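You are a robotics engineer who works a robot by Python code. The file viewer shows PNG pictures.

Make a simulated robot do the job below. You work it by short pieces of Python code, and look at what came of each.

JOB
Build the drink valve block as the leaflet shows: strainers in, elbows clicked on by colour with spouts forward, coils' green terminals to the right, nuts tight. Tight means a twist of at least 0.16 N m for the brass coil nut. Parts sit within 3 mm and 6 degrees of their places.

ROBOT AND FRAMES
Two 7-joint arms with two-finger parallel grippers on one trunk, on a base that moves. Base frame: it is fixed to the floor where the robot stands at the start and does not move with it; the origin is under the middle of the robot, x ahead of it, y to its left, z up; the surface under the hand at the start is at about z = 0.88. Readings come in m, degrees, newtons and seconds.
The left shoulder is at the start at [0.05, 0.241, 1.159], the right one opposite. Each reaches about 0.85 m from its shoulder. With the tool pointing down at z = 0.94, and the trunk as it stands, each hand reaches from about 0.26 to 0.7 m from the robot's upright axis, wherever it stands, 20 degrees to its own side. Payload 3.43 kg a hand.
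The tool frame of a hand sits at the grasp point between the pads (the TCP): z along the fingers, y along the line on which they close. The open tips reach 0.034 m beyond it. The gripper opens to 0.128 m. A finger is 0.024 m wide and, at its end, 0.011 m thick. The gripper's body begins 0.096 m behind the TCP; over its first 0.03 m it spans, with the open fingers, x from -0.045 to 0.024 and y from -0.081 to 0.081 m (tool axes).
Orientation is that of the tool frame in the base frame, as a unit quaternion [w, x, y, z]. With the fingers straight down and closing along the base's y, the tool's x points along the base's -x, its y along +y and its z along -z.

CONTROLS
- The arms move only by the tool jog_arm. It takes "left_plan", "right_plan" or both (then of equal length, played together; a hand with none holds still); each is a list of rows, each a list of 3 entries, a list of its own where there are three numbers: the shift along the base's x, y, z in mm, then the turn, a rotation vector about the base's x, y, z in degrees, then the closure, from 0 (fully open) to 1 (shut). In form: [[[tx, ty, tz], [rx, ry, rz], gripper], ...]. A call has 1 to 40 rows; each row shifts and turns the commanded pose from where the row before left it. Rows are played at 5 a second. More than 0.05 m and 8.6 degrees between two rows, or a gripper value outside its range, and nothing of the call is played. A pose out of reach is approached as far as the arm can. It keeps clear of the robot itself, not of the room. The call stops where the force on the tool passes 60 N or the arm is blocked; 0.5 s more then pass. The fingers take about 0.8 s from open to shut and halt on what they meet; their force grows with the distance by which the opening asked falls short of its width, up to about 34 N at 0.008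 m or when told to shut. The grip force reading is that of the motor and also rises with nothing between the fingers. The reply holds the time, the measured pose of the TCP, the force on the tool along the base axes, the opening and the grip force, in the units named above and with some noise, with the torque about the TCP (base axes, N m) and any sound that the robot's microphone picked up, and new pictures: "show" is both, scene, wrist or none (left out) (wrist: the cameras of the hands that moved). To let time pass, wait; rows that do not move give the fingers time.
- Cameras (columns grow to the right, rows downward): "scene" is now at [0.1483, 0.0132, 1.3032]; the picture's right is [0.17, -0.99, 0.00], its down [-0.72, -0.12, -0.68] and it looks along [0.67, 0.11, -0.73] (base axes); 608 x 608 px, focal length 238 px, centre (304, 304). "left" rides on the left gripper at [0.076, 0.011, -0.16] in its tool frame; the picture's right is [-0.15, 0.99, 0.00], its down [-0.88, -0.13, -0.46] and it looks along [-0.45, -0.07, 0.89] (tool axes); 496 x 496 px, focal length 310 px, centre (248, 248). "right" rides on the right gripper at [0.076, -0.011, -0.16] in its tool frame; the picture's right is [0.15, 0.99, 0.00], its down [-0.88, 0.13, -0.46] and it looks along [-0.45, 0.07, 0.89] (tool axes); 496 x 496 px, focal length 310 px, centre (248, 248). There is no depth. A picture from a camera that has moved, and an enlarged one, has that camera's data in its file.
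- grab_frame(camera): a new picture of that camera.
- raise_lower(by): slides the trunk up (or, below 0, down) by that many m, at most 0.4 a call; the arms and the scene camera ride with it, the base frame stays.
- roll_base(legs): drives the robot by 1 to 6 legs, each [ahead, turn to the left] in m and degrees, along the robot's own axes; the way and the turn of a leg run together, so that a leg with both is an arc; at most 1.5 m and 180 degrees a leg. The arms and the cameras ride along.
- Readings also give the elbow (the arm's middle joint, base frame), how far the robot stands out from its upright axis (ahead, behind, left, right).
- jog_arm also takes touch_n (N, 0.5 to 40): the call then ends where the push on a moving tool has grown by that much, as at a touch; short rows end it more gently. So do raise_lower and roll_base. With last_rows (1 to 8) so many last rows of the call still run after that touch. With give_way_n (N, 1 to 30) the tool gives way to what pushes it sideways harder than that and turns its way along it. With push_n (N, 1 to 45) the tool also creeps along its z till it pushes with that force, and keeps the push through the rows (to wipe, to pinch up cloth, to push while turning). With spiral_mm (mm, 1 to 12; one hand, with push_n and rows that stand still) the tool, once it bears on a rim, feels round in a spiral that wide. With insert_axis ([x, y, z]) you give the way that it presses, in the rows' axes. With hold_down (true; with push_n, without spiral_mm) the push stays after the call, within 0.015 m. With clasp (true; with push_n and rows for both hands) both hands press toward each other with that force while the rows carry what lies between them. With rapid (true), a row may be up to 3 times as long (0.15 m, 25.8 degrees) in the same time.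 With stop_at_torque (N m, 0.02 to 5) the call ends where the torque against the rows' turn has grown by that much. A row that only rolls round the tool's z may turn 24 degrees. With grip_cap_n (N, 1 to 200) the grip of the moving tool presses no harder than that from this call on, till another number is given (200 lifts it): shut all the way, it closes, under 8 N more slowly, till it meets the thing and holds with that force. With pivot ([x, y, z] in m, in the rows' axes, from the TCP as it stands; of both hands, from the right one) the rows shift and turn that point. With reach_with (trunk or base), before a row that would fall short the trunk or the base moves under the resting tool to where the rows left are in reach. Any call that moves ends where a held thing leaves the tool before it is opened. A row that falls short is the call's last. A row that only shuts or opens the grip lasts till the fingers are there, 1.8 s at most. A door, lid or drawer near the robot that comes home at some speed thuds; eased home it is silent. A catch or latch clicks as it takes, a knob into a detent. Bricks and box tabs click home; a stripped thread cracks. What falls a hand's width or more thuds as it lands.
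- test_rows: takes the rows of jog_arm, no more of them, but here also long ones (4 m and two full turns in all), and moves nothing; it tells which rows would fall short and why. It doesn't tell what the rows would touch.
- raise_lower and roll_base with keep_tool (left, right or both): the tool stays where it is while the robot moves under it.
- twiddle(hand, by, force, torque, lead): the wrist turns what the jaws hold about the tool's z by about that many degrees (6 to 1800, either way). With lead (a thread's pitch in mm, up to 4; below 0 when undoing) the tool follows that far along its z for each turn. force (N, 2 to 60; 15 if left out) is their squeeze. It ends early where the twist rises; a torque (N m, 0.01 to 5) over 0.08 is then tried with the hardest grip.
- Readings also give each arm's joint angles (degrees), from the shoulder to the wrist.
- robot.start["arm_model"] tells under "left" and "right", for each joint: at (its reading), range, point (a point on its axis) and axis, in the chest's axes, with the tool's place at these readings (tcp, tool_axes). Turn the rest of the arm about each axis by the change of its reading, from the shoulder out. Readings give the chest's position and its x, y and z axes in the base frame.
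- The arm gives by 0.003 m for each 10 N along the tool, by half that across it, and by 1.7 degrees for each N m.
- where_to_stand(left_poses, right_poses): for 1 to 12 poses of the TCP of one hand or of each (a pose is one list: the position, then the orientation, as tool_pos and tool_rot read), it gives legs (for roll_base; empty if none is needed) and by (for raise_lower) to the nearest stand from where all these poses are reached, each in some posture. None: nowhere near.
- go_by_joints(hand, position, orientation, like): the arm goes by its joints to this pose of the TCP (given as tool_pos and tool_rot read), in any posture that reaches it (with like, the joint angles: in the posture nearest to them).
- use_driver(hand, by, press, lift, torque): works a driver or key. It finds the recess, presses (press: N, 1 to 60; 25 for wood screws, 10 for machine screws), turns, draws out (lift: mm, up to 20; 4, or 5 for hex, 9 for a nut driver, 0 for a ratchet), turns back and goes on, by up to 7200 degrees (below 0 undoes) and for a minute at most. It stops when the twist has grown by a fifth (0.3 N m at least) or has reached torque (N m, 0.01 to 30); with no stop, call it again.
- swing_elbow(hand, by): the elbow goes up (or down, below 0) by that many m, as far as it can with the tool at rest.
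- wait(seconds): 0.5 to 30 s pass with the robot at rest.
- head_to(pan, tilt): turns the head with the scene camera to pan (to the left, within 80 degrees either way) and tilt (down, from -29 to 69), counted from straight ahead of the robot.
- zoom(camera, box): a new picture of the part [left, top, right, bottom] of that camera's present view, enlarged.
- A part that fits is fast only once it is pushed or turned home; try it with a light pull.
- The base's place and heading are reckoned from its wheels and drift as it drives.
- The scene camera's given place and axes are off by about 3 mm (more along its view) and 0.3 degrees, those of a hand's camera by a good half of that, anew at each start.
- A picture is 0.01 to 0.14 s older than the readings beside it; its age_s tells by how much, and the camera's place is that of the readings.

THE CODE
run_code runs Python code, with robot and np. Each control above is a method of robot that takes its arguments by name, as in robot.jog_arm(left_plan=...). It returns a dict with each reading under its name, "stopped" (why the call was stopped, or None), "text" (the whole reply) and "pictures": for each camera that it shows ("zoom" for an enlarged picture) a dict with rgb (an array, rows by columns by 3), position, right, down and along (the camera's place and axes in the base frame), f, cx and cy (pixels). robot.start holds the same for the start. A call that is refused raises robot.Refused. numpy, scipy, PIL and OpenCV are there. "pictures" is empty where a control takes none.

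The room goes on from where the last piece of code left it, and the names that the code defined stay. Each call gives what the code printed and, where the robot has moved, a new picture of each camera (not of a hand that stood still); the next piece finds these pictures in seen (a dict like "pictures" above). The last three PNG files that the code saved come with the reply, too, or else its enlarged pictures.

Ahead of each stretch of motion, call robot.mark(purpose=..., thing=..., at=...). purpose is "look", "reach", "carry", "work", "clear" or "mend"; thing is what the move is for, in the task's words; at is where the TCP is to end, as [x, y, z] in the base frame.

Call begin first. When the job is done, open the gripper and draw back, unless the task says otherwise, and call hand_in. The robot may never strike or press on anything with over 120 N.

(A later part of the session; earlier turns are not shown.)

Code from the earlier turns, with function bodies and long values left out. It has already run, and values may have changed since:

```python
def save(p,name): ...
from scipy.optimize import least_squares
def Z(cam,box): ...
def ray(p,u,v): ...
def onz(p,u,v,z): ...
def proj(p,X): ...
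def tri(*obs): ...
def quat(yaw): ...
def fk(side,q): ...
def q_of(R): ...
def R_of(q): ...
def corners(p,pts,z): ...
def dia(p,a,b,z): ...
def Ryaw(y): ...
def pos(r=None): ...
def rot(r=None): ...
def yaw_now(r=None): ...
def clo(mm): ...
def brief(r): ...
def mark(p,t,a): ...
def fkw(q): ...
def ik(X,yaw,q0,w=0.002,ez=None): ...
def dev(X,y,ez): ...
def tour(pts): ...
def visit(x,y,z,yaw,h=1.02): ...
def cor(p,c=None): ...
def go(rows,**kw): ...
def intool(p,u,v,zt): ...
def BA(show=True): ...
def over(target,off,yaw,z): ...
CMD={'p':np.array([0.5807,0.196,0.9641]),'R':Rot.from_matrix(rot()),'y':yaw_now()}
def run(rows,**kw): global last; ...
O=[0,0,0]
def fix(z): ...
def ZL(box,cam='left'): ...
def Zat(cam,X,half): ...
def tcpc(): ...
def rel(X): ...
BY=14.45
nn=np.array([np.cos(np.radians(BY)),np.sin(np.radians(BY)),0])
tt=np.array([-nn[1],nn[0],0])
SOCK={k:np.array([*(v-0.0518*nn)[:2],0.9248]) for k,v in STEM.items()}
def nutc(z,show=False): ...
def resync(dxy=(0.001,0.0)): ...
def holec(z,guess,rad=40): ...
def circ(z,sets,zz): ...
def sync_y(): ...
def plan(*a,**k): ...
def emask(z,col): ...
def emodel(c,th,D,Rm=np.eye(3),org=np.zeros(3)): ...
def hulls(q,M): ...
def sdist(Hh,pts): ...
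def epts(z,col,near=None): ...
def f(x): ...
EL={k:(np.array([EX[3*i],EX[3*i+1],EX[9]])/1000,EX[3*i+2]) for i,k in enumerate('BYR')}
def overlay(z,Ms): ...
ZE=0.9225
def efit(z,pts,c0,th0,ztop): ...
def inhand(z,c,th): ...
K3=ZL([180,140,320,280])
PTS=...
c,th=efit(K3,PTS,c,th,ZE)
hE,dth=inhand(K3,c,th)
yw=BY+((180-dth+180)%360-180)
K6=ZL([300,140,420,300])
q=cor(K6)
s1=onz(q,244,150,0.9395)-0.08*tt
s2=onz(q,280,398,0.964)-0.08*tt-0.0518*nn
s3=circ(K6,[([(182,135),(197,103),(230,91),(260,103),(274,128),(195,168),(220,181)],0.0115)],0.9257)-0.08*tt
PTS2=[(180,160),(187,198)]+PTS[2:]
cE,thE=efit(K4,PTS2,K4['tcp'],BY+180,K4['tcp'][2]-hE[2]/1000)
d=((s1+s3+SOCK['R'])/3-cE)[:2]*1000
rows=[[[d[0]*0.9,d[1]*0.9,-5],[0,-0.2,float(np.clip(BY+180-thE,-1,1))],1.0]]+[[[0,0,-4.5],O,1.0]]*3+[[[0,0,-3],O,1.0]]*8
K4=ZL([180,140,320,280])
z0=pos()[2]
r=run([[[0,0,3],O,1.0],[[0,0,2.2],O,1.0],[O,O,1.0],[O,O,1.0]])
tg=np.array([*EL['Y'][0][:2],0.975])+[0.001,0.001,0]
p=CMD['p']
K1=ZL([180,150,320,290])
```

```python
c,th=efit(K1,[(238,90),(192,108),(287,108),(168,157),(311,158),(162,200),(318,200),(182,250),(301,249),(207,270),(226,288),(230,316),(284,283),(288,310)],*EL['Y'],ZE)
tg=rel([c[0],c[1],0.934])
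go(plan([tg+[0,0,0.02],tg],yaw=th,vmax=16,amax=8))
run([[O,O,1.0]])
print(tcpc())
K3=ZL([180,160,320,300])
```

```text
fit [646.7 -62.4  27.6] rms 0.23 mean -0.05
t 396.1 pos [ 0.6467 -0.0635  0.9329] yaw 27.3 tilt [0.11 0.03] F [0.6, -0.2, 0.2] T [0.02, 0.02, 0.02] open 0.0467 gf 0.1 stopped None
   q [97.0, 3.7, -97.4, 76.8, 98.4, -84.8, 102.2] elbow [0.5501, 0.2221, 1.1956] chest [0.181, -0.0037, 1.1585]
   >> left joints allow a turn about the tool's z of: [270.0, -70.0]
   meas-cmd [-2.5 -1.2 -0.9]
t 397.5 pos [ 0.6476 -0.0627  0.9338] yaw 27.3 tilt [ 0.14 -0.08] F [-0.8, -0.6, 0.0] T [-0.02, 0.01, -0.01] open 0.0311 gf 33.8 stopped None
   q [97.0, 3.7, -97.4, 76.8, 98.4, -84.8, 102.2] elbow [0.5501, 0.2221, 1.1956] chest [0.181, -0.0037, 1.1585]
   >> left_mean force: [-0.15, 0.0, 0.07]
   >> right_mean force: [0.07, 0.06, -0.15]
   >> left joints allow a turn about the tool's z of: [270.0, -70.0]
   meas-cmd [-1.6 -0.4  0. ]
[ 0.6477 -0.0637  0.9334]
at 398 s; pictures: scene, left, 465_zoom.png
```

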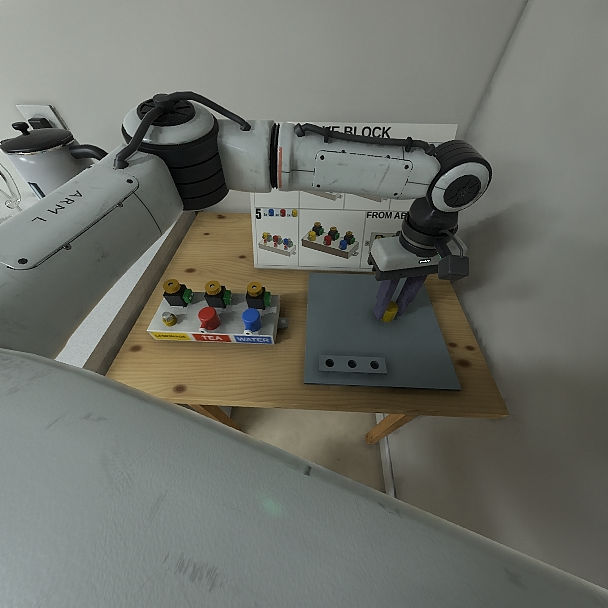

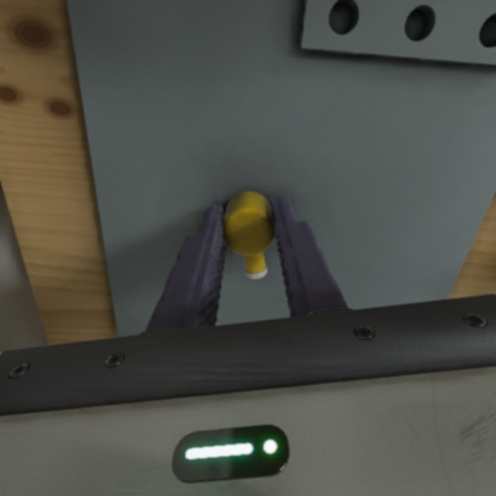

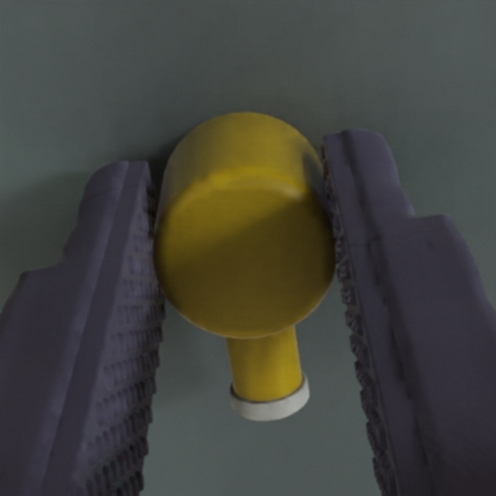

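```python
PTS=[(240,112),(195,127),(290,126),(167,162),(319,155),(154,248),(336,253),(177,309),(316,306),(206,331),(229,348),(233,381),(296,340),(301,371)]
c,th=efit(K3,PTS,c,th,ZE)
hE,dth=inhand(K3,c,th);print(hE,dth)
yw=BY-180-dth
tg=over(SOCK['Y'],hE,yw,0.996)+[0.002,0.0005,0]
mark('carry','yellow elbow',[*SOCK['Y'][:2],0.959])
p=CMD['p']
rows=plan([[p[0],p[1],0.955],[p[0],p[1],1.038],[tg[0]+0.015,tg[1]-0.05,1.038],[tg[0],tg[1],1.033],tg],yaw=yw,yspan=(0.05,0.94),vmax=34,amax=11,wmax=8.4);print(len(rows))
print(robot.test_rows(left_plan=rows+[[[0,0,-40],O,1],[[0,0,110],O,1]])['text'])
go(rows)
print(tcpc())
K4=ZL([180,160,320,300]);K6=ZL([180,80,300,200]);K5=Zat('scene',SOCK['Y']+[0,0,0.025],45)
```

```text
fit [648.2 -63.   27.5] rms 0.32 mean -0.19
[-0.6642  0.4039 10.8711] 0.35341054906723457
28
every row is in reach
t 403.4 pos [0.4909 0.3358 0.9971] yaw -166.3 tilt [-0.01  0.11] F [-0.8, 1.0, 0.4] T [0.01, 0.01, 0.01] open 0.0311 gf 33.5 stopped None
   q [89.9, 88.3, -72.8, 133.1, 101.8, -102.5, -117.5] elbow [0.284, 0.5436, 1.1616] chest [0.181, -0.0037, 1.1584]
   >> left joints allow a turn about the tool's z of: [50.0, -290.0]
   meas-cmd [-1.3 -1.3  1.1]
[0.4892 0.3351 0.9962]
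at 403 s; pictures: scene, left, 471_zoom.png, 472_zoom.png, 474_zoom.png
```

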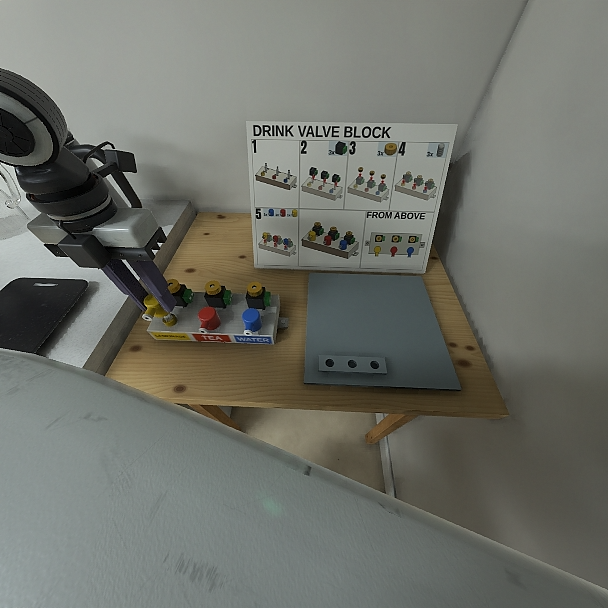

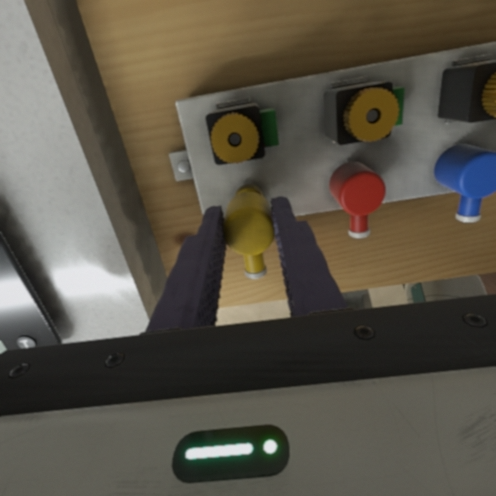

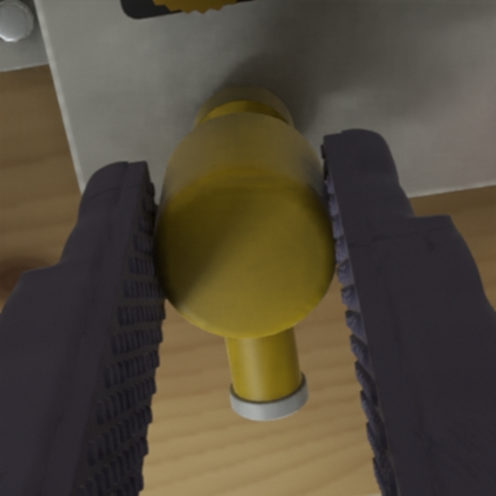

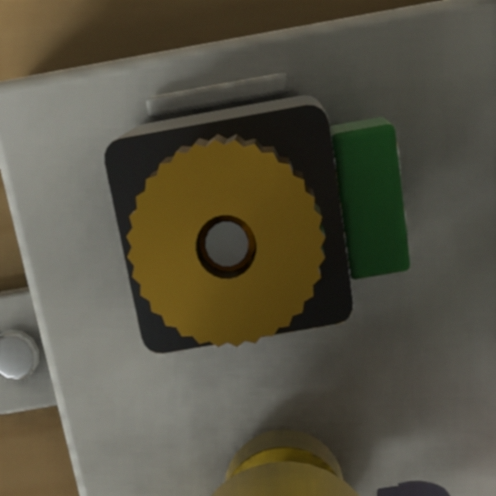

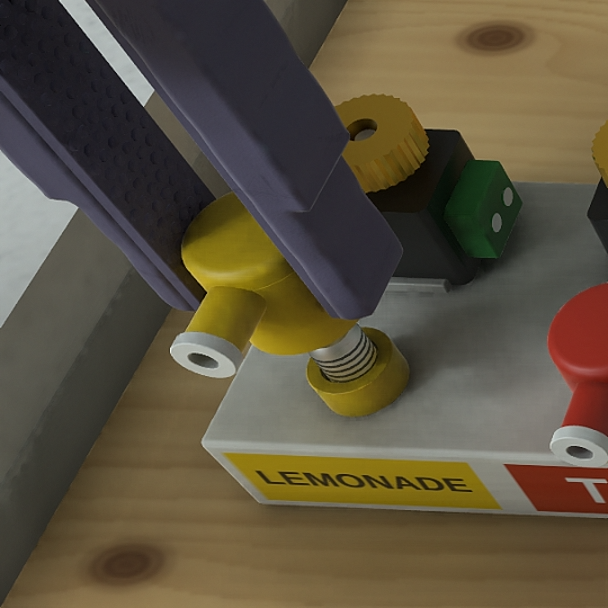

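```python
s1=onz(cor(K6),226.5,246.5,0.964)-0.0521*nn
q=cor(K4);P_=np.array([onz(q,u,v,0.9257)[:2] for u,v in [(198,123),(215,107),(243,100),(272,108),(288,122)]])
s2=least_squares(lambda c:(np.linalg.norm(P_-c,axis=1)-0.0115)*1000,SOCK['Y'][:2]).x
PTS2=PTS[:10]+[(227,348),(231,381),(294,340),(299,371)]
cE,thE=efit(K4,PTS2,K4['tcp'],BY-180,K4['tcp'][2]-hE[2]/1000)
print(s1,s2,cE,thE)
d=((s1[:2]+s2)/2-cE[:2])*1000;print(d)
assert np.hypot(*d)<3.5
rows=[[[d[0]*0.9,d[1]*0.9,-5],[0,0,float(np.clip(BY-180-thE,-1.5,1.5))],1.0]]+[[[0,0,-4.5],O,1.0]]*3+[[[0,0,-3],O,1.0]]*8
r=go(rows,touch_n=9)
print(tcpc())
K4=ZL([180,160,320,300]);K5=Zat('scene',SOCK['Y']+[0,0,0.015],45)
```

```text
fit [ 488.6  334.6 -166.5] rms 0.3 mean -0.2
[0.4882 0.3348 0.964 ] [0.4879 0.3347] [0.4886 0.3346 0.9853] -166.5225166350869
[-0.5227  0.2207]
t 406.5 pos [0.49   0.3369 0.9599] yaw -165.2 tilt [0. 0.] F [1.1, -2.9, -0.1] T [0.03, -0.06, 0.0] open 0.0311 gf 34.6 stopped stopped in row 12 (left hand): the force on the tool changed by as much as was asked; the commanded pose now lies on the row's line, as far along as the tool got
   q [84.8, 90.1, -76.0, 134.8, 96.2, -96.1, -117.5] elbow [0.2755, 0.5437, 1.161] chest [0.1811, -0.0039, 1.1584]
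   >> left joints allow a turn about the tool's z of: [50.0, -290.0]
   >> heard: snap
   >> stopped in row 12 (left hand): the force on the tool changed by as much as was asked; the commanded pose now lies on the row's line, as far along as the tool got
   meas-cmd [-1.8 -0.4  0. ]
[0.4907 0.3367 0.9592]
at 406 s; pictures: scene, left, 479_zoom.png, 481_zoom.png
```

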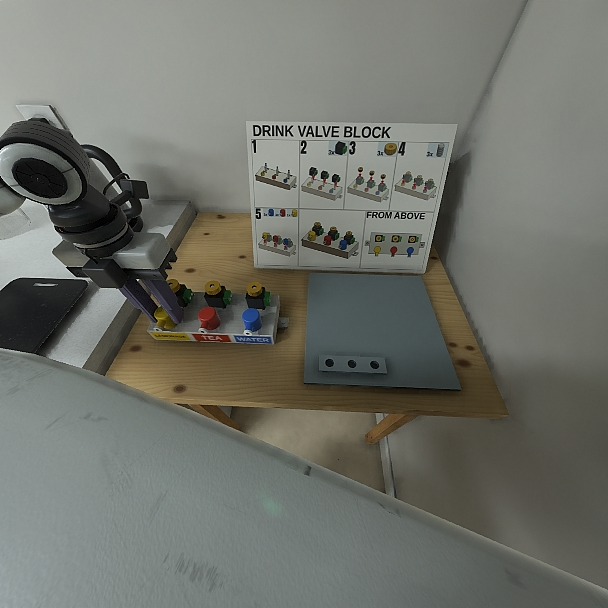

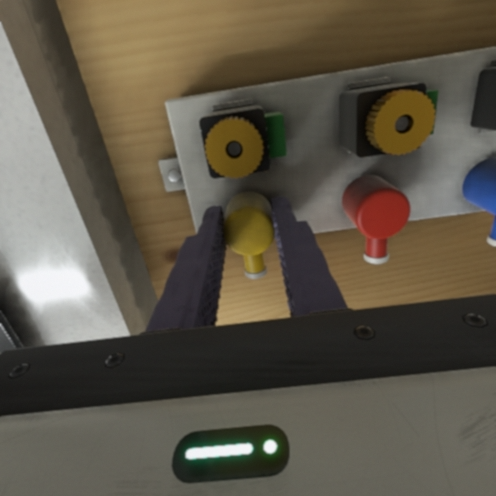

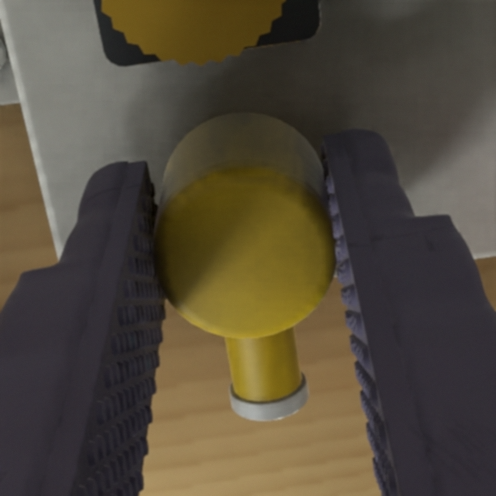

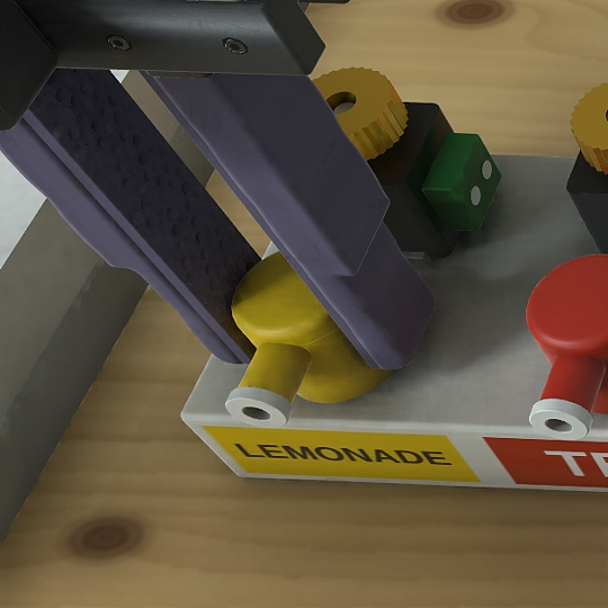

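```python
mark('work','yellow elbow',[*SOCK['Y'][:2],0.959])
r=run([[[0.1,-0.4,-2],O,1.0],[[0,0,-1.5],O,1.0],[O,O,1.0],[O,O,1.0]]);z0=pos()[2]
r=run([[[0,0,3],O,1.0],[[0,0,2.2],O,1.0],[O,O,1.0],[O,O,1.0]]);print(tcpc())
assert r['left_mean force'][2]<-2.5 and pos()[2]-z0<0.0025
p=CMD['p'].copy();tg=[p[0],p[1],1.12]
mark('clear','yellow elbow',tg)
run([[[0,0,-1],O,clo(50)]])
go(plan([tg],grip=clo(100),gspan=(0.45,1.0),vmax=36,amax=10))
print(tcpc())
K5=Zat('scene',SOCK['R']+[0.02,0,0.02],72);K6=ZL([180,70,420,250]);K7=ZL([0,100,480,450],'scene')
```

```text
t 407.3 pos [0.4899 0.3368 0.9599] yaw -165.2 tilt [0.11 0.01] F [-0.8, 0.1, 11.3] T [-0.01, 0.09, 0.0] open 0.0311 gf 34.6 stopped None
   q [84.6, 90.0, -76.0, 134.7, 96.1, -96.1, -117.5] elbow [0.2755, 0.5437, 1.161] chest [0.1805, -0.0042, 1.1585]
   >> left_mean force: [-0.62, -0.04, 10.66]
   >> right_mean force: [-0.34, -0.07, -0.16]
   >> left joints allow a turn about the tool's z of: [50.0, -290.0]
   meas-cmd [-2.  -0.1  3.5]
t 408.2 pos [0.49   0.3368 0.9599] yaw -165.2 tilt [0. 0.] F [0.3, -0.1, -3.0] T [0.0, 0.0, 0.0] open 0.0311 gf 33.9 stopped None
   q [84.7, 90.0, -75.9, 134.8, 96.2, -96.2, -117.4] elbow [0.2755, 0.5437, 1.161] chest [0.1812, -0.0036, 1.1583]
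   >> left_mean force: [0.24, -0.62, -2.53]
   >> right_mean force: [0.06, -0.01, -0.06]
   >> left joints allow a turn about the tool's z of: [50.0, -290.0]
   meas-cmd [-1.9 -0.1 -1.7]
[0.4907 0.3366 0.9592]
t 409.1 pos [0.4895 0.3373 0.96  ] yaw -165.2 tilt [0. 0.] F [-0.8, 0.2, -0.2] T [-0.02, 0.0, 0.0] open 0.05 gf 0.0 stopped None
   q [84.6, 90.1, -75.8, 134.8, 96.2, -96.2, -117.5] elbow [0.2721, 0.5428, 1.1597] chest [0.1811, -0.0037, 1.1585]
   >> left joints allow a turn about the tool's z of: [50.0, -290.0]
   meas-cmd [-2.4  0.4 -0.6]
t 411.2 pos [0.4905 0.3356 1.12  ] yaw -165.2 tilt [-0.08 -0.24] F [-0.3, -1.3, -0.8] T [-0.02, 0.0, -0.01] open 0.1001 gf 0.1 stopped None
   q [142.3, 78.6, -104.7, 121.3, 119.7, -115.2, -114.2] elbow [0.3085, 0.5314, 1.219] chest [0.1811, -0.0036, 1.1585]
   >> left joints allow a turn about the tool's z of: [50.0, -290.0]
   meas-cmd [-1.4 -1.3  0. ]
[0.4896 0.3359 1.1206]
at 411 s; pictures: scene, left, 491_zoom.png, 492_zoom.png, 493_zoom.png
```

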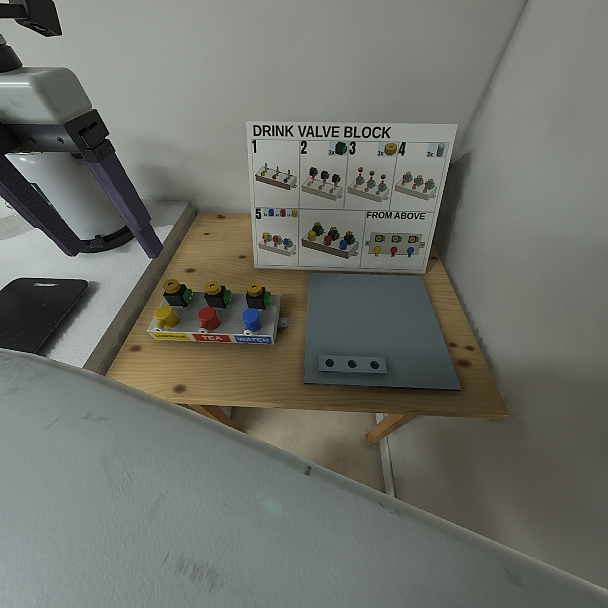

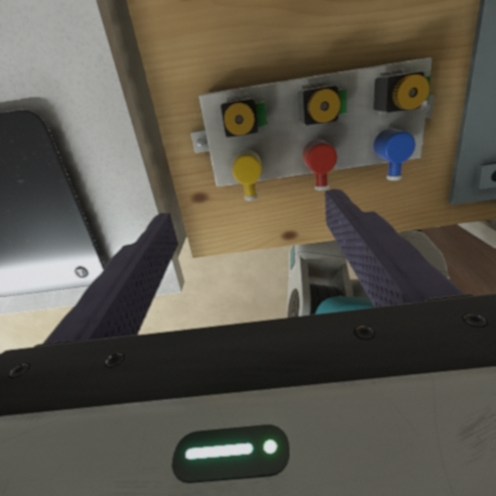

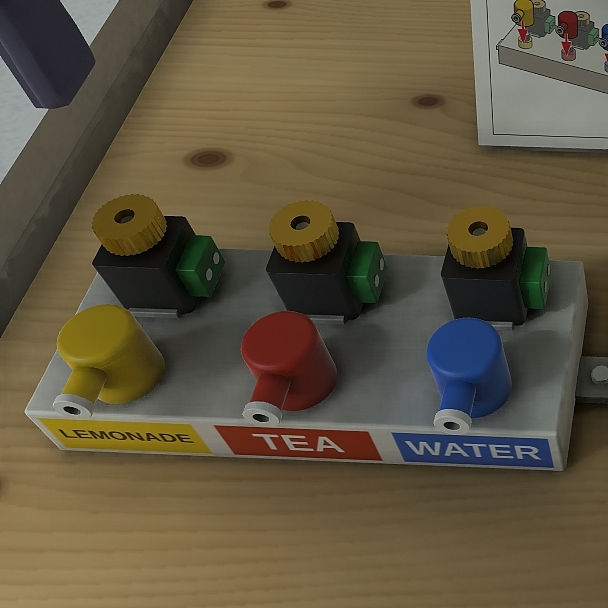

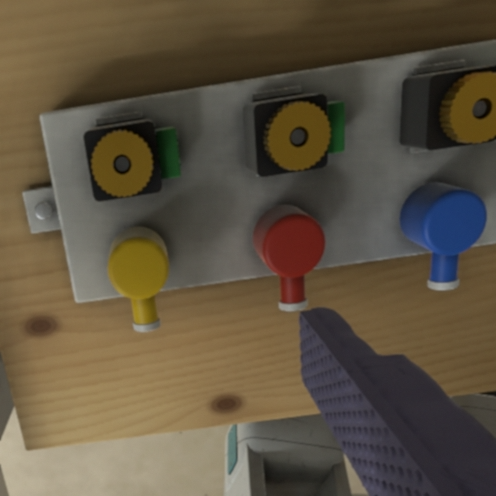

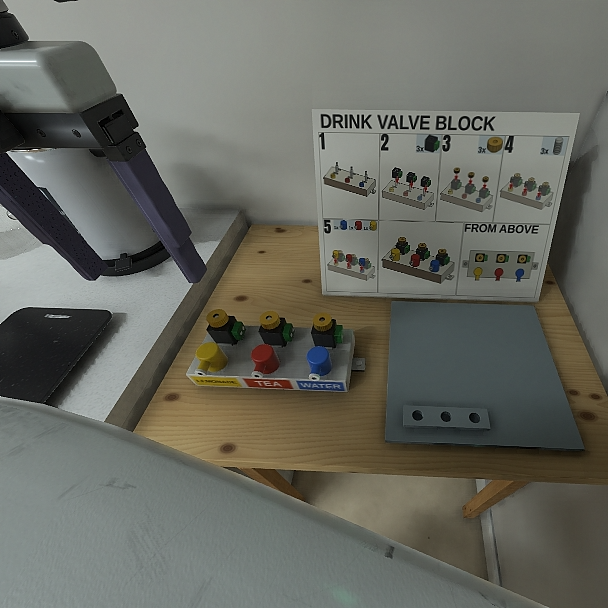

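```python
a,b=cor(K5),cor(K6)
nut={k:tri((a,*u),(b,*v))[0] for k,u,v in [('Y',(124,216),(122,164)),('R',(302,222.5),(299,137)),('B',(478,228.5),(482,109))]}
top={k:tri((a,*u),(b,*v))[0] for k,u,v in [('Y',(97,336),(138,269)),('R',(280,342),(292,247)),('B',(465,349),(451,223))]}
tip={k:tri((a,*u),(b,*v))[0] for k,u,v in [('Y',(72,410),(146,329)),('R',(261,417.5),(293.5,310)),('B',(452,425.5),(443,289))]}
for k in 'YRB':
    d=tip[k]-top[k];print(k,'nut',nut[k]*1000,'elbow top',top[k]*1000,'off socket',(top[k]-SOCK[k])[:2]*1000,'spout err deg',(np.degrees(np.arctan2(d[1],d[0]))-BY)%360-180)
corners(b,[(83,130),(153,118),(163,190),(95,201)],0.947);corners(b,[(253,103),(327,92),(328,166),(257,177)],0.947)
d=onz(b,409,76,0.947)-onz(b,486,65,0.947);print(np.degrees(np.arctan2(d[1],d[0]))-90)
```

```text
Y nut [539.5574 349.6581 964.8105] elbow top [488.7852 336.3764 945.146 ] off socket [-0.9148  0.3764] spout err deg 0.29411010109100744
R nut [560.0423 271.8244 964.3299] elbow top [509.2481 259.1519 945.3521] off socket [-1.0519  0.1519] spout err deg 1.555709673017418
B nut [580.0617 194.682  964.9443] elbow top [529.964  181.8095 944.7933] off socket [-0.536  -0.3905] spout err deg 0.8800916440508786
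c [0.5396 0.3493 0.947 ] len [33.2228 32.0821 33.7863 32.0193] ang [ -74.644  -164.1437  105.2495   14.849 ]
c [0.5596 0.2718 0.947 ] len [33.9328 31.877  34.1668 32.2873] ang [ -75.7975 -164.9686  104.8946   14.6102]
13.885436259586328
at 411 s; pictures: none, as the robot has not moved
```

Request:
hand_in()

```text
Handed in.
```

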